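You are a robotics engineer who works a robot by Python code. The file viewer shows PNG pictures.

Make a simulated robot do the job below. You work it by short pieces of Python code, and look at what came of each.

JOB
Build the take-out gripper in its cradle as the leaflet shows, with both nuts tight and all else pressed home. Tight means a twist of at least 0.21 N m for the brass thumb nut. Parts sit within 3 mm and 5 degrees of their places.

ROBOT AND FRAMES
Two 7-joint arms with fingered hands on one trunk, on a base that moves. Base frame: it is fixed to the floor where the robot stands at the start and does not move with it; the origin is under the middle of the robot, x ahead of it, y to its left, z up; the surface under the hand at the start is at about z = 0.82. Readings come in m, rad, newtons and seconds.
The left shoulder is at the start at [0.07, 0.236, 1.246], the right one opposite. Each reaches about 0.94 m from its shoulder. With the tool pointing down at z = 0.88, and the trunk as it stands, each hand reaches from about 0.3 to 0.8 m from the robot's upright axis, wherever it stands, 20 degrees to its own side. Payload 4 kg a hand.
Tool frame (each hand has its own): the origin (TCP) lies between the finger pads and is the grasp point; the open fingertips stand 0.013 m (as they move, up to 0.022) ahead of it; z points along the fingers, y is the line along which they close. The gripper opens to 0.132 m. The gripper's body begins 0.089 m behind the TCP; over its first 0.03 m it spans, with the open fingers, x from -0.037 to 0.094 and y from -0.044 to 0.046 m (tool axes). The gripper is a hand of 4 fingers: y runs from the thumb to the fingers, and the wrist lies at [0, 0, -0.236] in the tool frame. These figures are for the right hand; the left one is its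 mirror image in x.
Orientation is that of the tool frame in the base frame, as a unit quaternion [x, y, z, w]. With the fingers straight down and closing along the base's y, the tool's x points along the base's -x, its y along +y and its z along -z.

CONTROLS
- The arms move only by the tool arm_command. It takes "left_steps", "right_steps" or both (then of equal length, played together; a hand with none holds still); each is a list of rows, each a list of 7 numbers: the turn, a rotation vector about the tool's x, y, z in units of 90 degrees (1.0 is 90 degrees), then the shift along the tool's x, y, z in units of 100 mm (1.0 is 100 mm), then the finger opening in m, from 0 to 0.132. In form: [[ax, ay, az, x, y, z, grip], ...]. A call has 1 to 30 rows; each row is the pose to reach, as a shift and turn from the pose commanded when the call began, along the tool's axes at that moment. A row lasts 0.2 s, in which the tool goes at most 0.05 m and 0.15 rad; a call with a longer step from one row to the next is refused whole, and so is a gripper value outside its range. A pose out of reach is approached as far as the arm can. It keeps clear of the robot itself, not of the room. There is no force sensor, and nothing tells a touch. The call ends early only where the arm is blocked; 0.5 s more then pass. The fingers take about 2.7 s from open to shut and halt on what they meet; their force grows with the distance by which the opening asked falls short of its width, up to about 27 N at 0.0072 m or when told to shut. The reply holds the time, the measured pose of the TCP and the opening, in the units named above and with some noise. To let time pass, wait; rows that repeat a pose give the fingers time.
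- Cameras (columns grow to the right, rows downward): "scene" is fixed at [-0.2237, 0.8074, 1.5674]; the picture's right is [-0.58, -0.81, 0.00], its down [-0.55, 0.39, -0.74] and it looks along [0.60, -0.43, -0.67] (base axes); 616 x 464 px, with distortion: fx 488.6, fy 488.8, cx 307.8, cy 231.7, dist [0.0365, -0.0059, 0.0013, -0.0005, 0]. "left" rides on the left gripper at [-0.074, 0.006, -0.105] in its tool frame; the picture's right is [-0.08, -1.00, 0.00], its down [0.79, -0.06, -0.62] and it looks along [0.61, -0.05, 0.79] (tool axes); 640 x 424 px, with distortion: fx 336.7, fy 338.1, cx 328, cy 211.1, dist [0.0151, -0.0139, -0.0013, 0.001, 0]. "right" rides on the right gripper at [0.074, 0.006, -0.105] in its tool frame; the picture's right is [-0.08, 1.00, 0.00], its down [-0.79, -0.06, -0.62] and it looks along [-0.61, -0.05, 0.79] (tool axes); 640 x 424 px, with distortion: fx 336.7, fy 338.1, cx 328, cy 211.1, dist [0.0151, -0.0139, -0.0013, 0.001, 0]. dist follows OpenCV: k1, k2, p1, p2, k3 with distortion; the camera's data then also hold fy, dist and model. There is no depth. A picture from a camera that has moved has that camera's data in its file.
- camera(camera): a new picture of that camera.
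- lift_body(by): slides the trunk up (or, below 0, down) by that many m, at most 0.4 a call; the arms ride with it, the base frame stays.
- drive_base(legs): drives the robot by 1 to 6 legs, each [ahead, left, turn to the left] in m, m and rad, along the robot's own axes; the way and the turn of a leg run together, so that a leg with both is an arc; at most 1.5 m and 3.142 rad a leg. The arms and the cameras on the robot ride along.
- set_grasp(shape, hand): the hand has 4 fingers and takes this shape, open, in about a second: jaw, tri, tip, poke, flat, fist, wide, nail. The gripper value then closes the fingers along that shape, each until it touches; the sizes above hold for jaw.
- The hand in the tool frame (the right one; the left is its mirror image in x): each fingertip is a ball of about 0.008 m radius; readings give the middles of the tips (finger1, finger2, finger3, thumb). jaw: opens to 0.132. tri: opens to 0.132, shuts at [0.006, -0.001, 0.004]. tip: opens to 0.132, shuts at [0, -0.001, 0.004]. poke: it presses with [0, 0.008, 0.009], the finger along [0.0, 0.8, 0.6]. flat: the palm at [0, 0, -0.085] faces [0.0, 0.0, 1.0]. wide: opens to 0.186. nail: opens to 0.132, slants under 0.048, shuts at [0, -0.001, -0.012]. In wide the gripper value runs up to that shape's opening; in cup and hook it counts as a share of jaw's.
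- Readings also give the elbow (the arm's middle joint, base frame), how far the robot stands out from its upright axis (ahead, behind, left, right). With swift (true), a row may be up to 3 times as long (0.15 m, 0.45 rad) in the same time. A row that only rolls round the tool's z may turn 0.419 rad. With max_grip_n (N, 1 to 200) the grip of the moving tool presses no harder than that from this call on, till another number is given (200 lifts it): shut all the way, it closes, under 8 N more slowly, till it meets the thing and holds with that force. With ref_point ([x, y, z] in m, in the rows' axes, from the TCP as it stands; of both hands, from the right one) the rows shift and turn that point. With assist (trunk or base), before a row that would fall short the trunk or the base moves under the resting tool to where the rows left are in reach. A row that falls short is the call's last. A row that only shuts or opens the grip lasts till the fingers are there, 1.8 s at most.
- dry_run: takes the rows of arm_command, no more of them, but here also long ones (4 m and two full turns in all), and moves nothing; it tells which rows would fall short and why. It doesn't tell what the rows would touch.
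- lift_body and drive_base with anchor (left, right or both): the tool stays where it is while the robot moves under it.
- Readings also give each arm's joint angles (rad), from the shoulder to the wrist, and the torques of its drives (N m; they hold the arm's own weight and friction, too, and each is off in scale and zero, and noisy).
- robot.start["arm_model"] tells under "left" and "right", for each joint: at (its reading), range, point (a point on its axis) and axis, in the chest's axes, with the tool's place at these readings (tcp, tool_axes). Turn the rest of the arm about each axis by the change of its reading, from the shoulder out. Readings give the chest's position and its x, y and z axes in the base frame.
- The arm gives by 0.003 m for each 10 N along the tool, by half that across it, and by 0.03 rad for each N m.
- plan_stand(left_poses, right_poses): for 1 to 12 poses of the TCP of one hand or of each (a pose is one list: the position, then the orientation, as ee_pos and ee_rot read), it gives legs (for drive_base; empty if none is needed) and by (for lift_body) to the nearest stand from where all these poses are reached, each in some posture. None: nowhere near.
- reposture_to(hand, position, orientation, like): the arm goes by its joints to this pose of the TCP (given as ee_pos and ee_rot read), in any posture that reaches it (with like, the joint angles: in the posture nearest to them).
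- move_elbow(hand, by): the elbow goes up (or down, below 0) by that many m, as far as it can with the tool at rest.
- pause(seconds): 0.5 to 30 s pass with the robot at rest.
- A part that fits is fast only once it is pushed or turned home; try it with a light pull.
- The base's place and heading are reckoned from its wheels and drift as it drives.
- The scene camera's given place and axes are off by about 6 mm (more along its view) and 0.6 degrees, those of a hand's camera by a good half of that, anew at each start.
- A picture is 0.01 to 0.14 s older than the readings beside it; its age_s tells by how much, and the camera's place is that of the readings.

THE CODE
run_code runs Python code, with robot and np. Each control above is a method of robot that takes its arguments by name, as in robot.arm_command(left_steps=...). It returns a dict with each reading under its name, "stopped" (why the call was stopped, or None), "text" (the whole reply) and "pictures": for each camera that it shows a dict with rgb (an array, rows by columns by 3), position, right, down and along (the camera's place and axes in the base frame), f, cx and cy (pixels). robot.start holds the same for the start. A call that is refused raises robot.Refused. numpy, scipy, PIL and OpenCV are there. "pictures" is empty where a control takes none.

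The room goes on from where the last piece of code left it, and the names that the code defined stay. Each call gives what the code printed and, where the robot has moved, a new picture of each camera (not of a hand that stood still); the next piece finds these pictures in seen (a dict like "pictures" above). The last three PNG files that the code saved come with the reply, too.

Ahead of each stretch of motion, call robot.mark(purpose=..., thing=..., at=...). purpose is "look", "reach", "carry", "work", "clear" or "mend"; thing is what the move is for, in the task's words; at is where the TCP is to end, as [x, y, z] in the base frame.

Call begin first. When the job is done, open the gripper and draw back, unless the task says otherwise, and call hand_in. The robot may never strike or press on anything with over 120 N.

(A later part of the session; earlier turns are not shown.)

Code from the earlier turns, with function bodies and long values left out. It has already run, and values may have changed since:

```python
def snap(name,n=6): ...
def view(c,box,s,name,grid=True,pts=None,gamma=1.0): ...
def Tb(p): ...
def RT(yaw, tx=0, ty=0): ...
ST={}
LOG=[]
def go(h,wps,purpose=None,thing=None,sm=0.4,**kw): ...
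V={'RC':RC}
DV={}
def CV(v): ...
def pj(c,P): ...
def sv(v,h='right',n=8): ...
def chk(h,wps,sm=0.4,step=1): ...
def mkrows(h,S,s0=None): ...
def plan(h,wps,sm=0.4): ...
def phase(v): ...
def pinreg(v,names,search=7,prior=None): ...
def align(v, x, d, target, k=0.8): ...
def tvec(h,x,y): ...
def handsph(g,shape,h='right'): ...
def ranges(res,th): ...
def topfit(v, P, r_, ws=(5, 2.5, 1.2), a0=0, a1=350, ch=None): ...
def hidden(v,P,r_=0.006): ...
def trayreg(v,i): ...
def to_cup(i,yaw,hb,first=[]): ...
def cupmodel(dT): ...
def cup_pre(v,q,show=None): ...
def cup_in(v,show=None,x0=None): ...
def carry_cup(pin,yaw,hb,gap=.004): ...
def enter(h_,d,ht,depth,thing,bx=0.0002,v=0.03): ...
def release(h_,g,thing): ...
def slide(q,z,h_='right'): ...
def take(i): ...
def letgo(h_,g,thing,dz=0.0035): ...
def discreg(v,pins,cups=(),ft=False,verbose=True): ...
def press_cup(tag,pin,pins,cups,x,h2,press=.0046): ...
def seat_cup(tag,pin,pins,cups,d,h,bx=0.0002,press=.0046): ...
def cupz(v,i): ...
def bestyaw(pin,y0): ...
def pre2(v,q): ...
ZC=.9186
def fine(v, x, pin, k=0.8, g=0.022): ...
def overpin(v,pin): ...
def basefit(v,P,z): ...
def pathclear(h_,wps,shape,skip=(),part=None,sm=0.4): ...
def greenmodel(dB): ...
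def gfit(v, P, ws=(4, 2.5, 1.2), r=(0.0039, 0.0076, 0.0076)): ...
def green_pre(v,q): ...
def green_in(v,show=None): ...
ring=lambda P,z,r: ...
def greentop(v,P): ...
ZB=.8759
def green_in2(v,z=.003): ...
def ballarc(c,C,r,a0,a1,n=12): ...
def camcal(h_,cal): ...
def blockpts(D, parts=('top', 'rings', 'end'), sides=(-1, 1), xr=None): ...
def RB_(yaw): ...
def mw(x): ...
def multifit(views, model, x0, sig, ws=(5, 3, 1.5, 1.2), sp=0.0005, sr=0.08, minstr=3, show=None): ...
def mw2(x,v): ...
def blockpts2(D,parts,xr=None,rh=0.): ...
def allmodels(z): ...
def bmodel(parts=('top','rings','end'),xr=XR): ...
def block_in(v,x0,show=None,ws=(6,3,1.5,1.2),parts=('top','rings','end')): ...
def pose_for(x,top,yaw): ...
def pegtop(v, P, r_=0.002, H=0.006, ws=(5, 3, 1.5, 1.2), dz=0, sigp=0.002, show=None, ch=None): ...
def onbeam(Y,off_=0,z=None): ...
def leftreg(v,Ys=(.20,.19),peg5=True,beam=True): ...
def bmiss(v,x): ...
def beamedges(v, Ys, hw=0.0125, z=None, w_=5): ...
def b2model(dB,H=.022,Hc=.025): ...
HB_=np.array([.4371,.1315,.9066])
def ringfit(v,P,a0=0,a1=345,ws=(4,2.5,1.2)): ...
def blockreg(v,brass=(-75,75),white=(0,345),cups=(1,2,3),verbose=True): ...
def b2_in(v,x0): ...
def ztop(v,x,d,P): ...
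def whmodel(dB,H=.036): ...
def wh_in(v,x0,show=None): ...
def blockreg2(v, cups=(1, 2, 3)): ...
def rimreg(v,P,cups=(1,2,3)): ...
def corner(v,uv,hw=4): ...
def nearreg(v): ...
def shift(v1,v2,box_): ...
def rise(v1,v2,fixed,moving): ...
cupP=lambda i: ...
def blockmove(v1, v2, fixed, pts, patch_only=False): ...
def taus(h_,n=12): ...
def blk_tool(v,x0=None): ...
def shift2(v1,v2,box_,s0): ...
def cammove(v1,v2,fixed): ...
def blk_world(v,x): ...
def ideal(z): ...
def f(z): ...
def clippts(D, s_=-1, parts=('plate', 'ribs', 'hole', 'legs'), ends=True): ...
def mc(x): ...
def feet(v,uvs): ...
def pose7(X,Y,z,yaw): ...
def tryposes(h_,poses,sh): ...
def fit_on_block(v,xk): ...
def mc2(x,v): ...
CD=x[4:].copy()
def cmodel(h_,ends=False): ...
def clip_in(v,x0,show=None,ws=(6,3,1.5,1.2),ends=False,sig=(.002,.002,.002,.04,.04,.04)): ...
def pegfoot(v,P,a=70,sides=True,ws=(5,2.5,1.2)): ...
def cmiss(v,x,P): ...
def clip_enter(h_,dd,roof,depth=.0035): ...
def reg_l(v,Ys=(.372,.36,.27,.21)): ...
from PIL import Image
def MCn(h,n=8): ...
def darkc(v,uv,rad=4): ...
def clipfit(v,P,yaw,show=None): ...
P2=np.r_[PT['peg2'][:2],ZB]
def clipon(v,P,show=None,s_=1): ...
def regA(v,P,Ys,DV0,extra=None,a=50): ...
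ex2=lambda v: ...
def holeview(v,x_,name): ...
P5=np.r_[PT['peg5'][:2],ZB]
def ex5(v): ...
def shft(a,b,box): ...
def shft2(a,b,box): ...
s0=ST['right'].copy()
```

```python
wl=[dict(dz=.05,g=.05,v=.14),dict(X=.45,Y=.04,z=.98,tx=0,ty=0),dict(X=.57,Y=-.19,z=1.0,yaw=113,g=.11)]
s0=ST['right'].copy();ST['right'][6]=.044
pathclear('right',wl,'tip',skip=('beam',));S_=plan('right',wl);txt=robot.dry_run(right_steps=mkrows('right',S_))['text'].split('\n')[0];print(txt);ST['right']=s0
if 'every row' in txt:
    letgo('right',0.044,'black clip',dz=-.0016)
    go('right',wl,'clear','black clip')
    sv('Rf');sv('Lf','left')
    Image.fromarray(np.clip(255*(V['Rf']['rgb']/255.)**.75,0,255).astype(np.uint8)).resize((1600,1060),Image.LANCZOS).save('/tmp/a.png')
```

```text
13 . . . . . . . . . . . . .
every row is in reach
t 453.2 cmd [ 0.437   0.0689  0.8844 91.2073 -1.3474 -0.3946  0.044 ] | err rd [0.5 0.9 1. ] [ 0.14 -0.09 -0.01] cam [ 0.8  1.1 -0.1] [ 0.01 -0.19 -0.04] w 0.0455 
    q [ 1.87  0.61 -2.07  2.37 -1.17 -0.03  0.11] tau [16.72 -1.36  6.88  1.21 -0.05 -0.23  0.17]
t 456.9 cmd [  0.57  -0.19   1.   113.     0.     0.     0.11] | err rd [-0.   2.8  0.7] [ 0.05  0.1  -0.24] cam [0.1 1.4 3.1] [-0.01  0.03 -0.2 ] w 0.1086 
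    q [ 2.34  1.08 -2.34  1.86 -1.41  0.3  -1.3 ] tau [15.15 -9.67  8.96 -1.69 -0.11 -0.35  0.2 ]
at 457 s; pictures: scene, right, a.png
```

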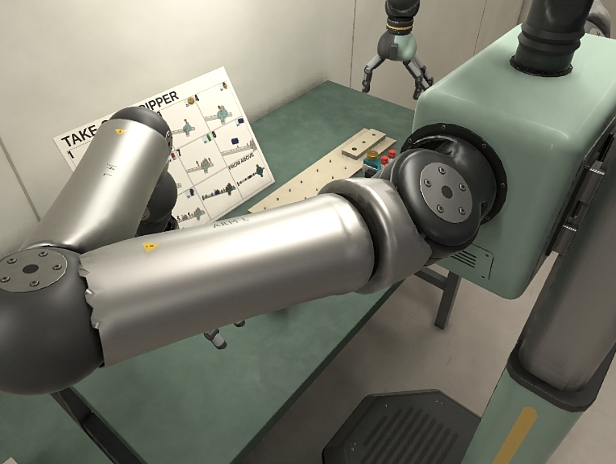

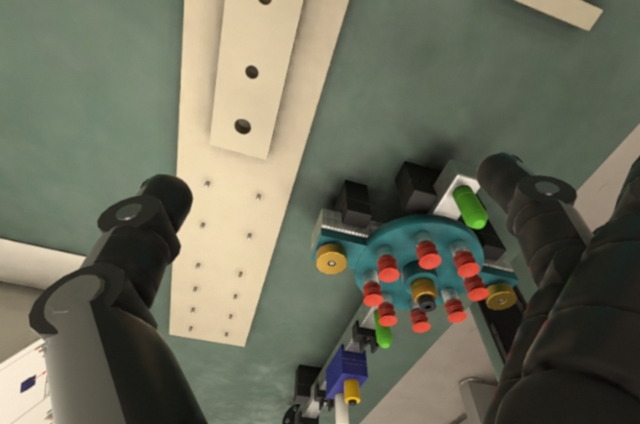

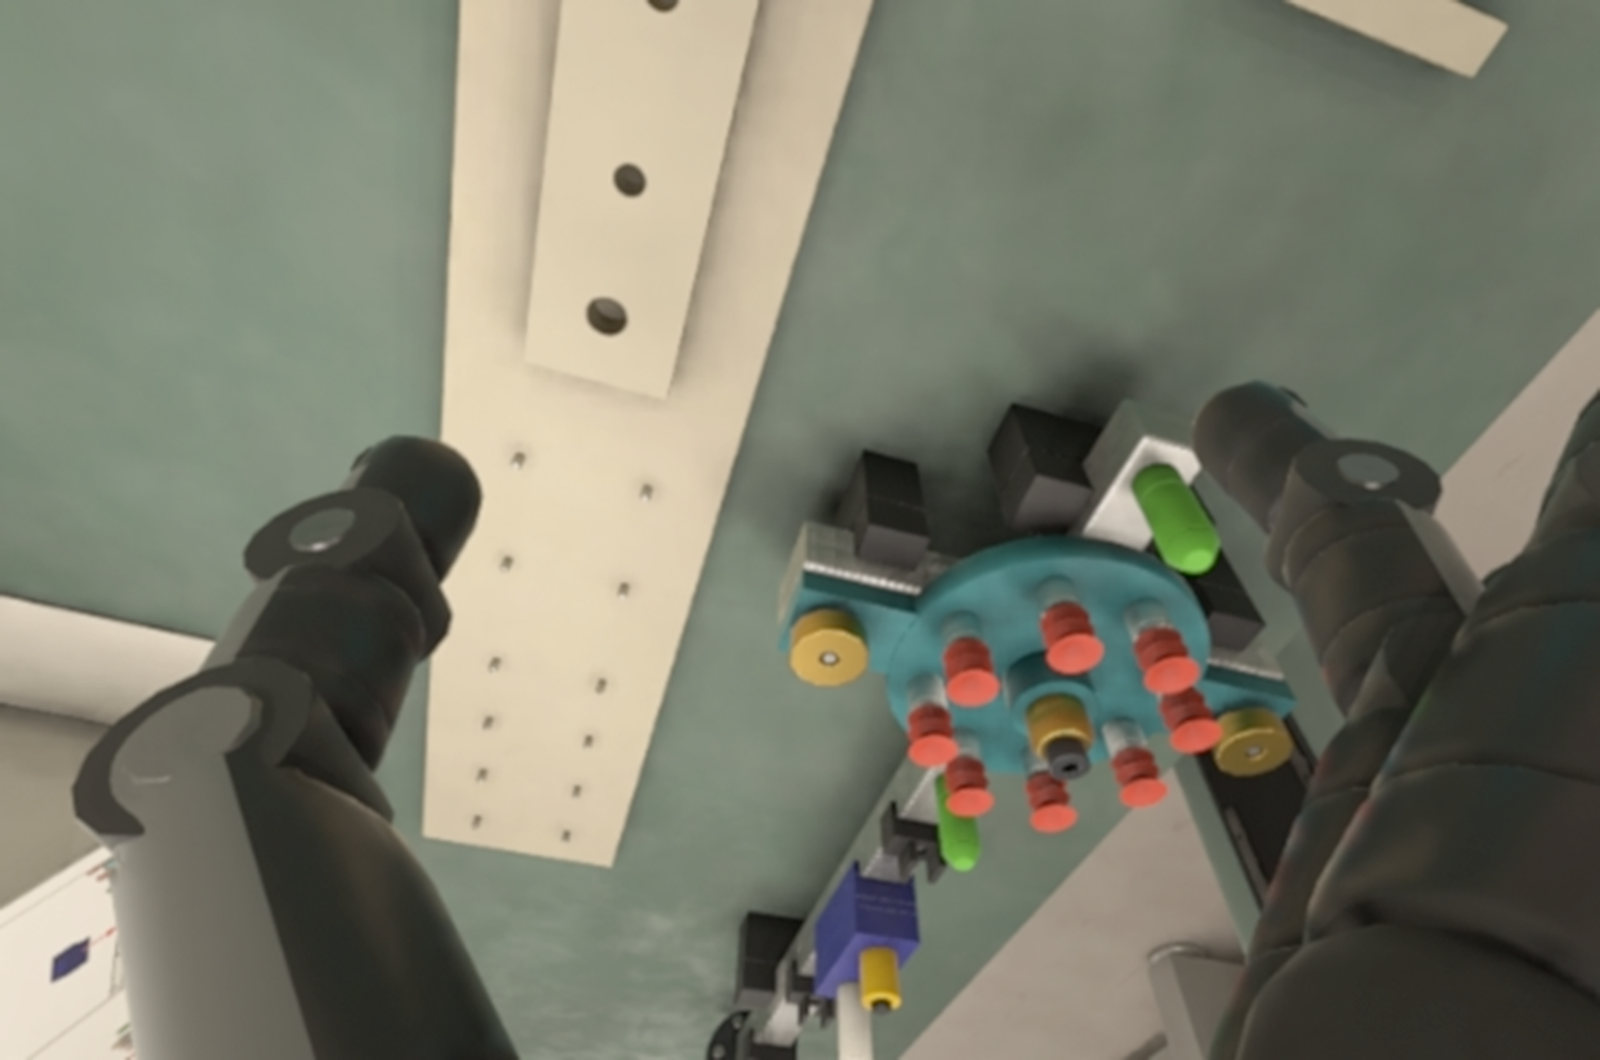

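```python
DV['Rf']=DV['Rb6']*[1,1,0,0,0,0]
c=CV('Rf');pts=[pj(c,np.r_[np.array(cupP(i))[:2],ZC]) for i in range(8)]+[pj(c,p) for p in([.4386,.0305,.916],[.441,-.139,.916],np.r_[HB_[:2],.932],np.r_[P5[:2],ZB+CD[2]],np.r_[P2[:2],ZB+CD[2]])]
view(V['Rf'],(270,150,540,424),4,'/tmp/a.png',gamma=.7,pts=pts)
view(V['Lf'],(170,255,330,424),6,'/tmp/b.png',gamma=.6)
s=snap('scene',12);view(s,(45,60,285,260),5,'/tmp/c.png',grid=False)
print([k for k in V.keys()][:60])
```

```text
['RC', 'd1', 'd2', 'd3', 'd4', 'd5', 'd6', 'd7', 'd8', 'e1', 'n1', 'n2', 'n3', 'n4', 'n5', 'n6', 'n7', 'n8', 'n9', 'n10', 'n11', 's3_a', 's3_0', 's3_1', 's3b_0', 's3b_1', 's4_a', 's4_0', 's4_1', 's4_2', 's5_a', 's5_0', 's5_1', 's5_2', 's5_3', 's6_a', 's6_0', 's6_1', 'f1', 'm1', 'm2', 'm3', 'm4', 'm5', 'm6', 'm7', 't1', 't2_a', 't2', 't3_a', 't3', 't4_a', 't4', 't5_a', 't5_0', 't6_a', 't6_0', 't6_1', 't6_2', 't6_3']
at 457 s; pictures: a.png, b.png, c.png
```

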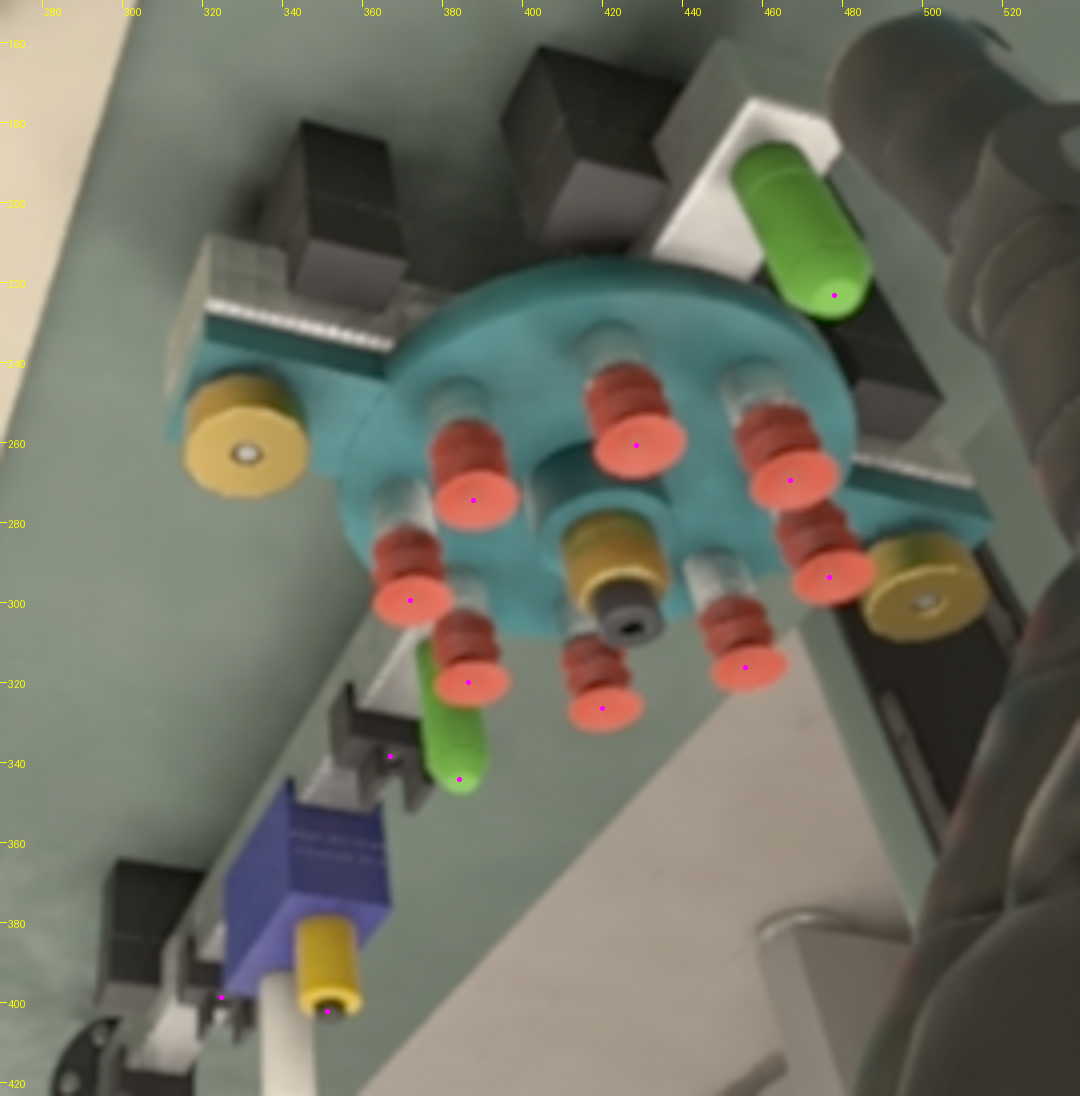

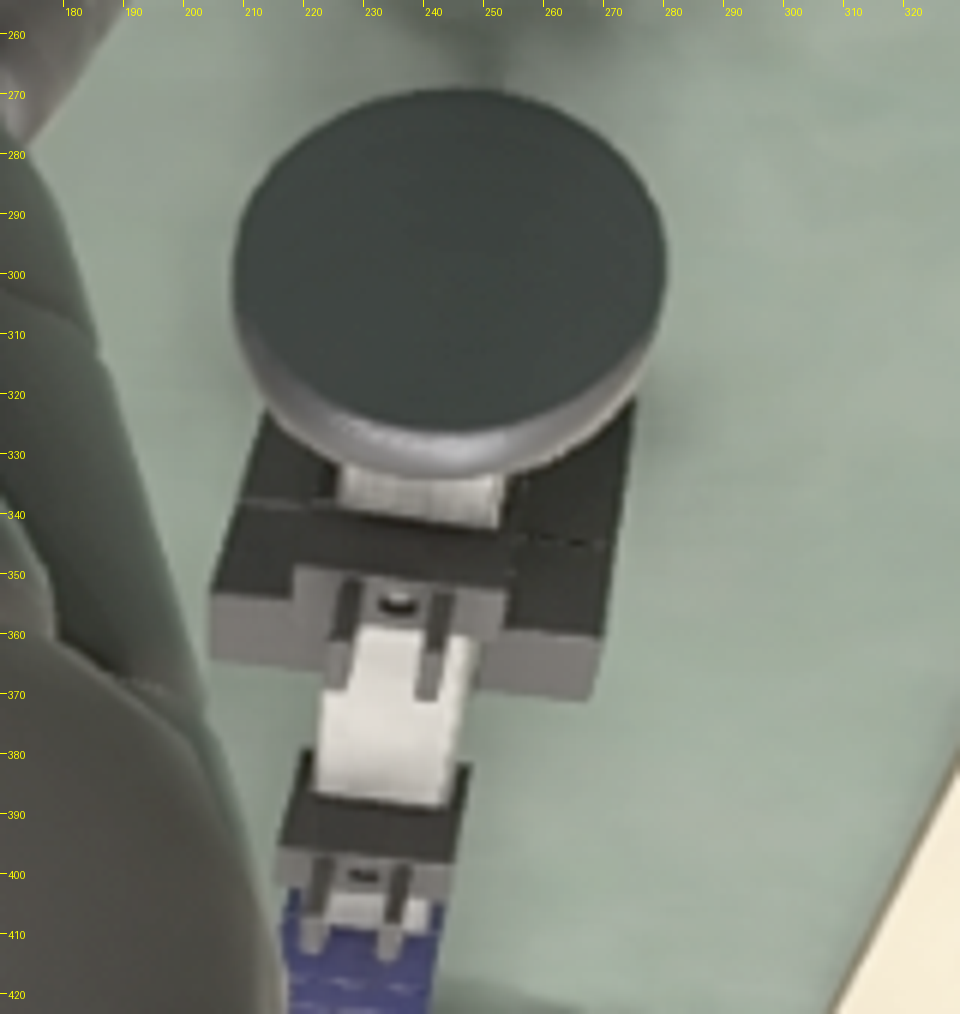

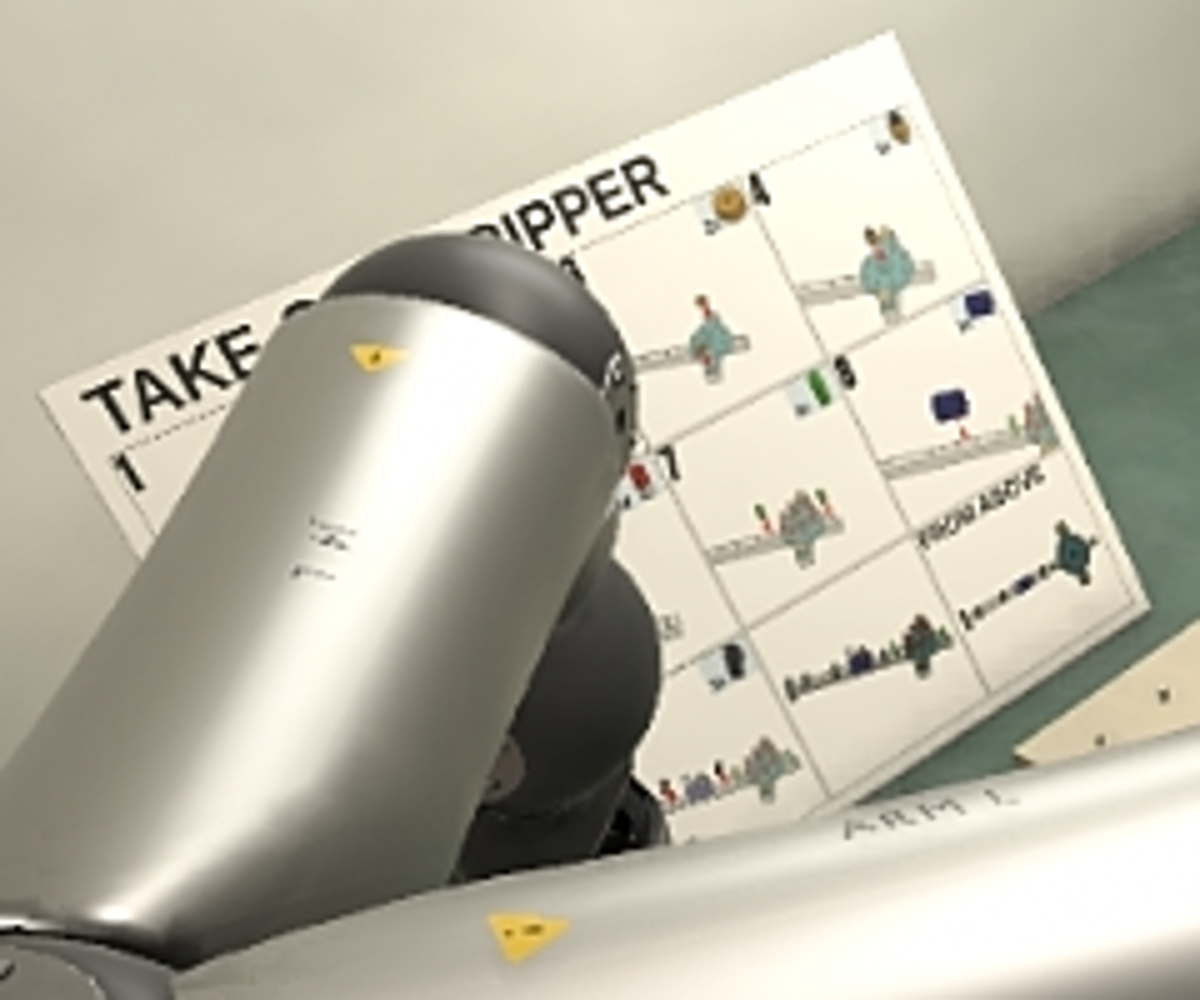

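```python
for l in LOG:
    if l[1]<260 and abs(l[5][6])>.28 and l[2][2]<.93:
        print(l[0],l[1],l[2][:4].round(3),'yaw err',round(float(l[3][3]-l[2][3]),2),'w',l[4],'tau7',l[5][6])
print('free tau7 right',np.median([l[5][6] for l in LOG if l[0]=='right' and l[1]>300]))
```

```text
right 67.1 [  0.524  -0.054   0.903 112.   ] yaw err -0.34 w 0.0201 tau7 0.32
right 94.8 [  0.522  -0.055   0.902 -98.   ] yaw err -0.11 w 0.0177 tau7 0.33
right 104.0 [  0.524  -0.054   0.901 140.   ] yaw err 0.63 w 0.0167 tau7 0.56
right 149.8 [  0.352  -0.058   0.902 -80.   ] yaw err 1.4 w 0.0182 tau7 1.01
right 157.9 [ 0.355 -0.059  0.902 38.   ] yaw err 0.49 w 0.0179 tau7 0.55
right 162.9 [  0.354  -0.059   0.902 -10.   ] yaw err -0.19 w 0.0164 tau7 0.3
right 164.2 [  0.353  -0.059   0.902 -34.   ] yaw err 0.11 w 0.0164 tau7 0.35
right 165.5 [  0.352  -0.059   0.902 -58.   ] yaw err 1.06 w 0.0153 tau7 0.5
right 169.5 [  0.353  -0.057   0.902 -22.   ] yaw err 0.23 w 0.0177 tau7 0.38
right 170.6 [  0.353  -0.057   0.902 -37.   ] yaw err 0.44 w 0.0182 tau7 0.56
right 171.7 [  0.352  -0.056   0.902 -52.   ] yaw err 0.75 w 0.0185 tau7 0.63
right 175.9 [  0.354  -0.057   0.902 -29.   ] yaw err 0.45 w 0.0187 tau7 0.45
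right 182.6 [  0.523  -0.054   0.902 -33.   ] yaw err 0.75 w 0.0181 tau7 0.47
free tau7 right 0.17
at 457 s; pictures: none, as the robot has not moved
```

Request:
hand_in()

```text
Handed in.
```

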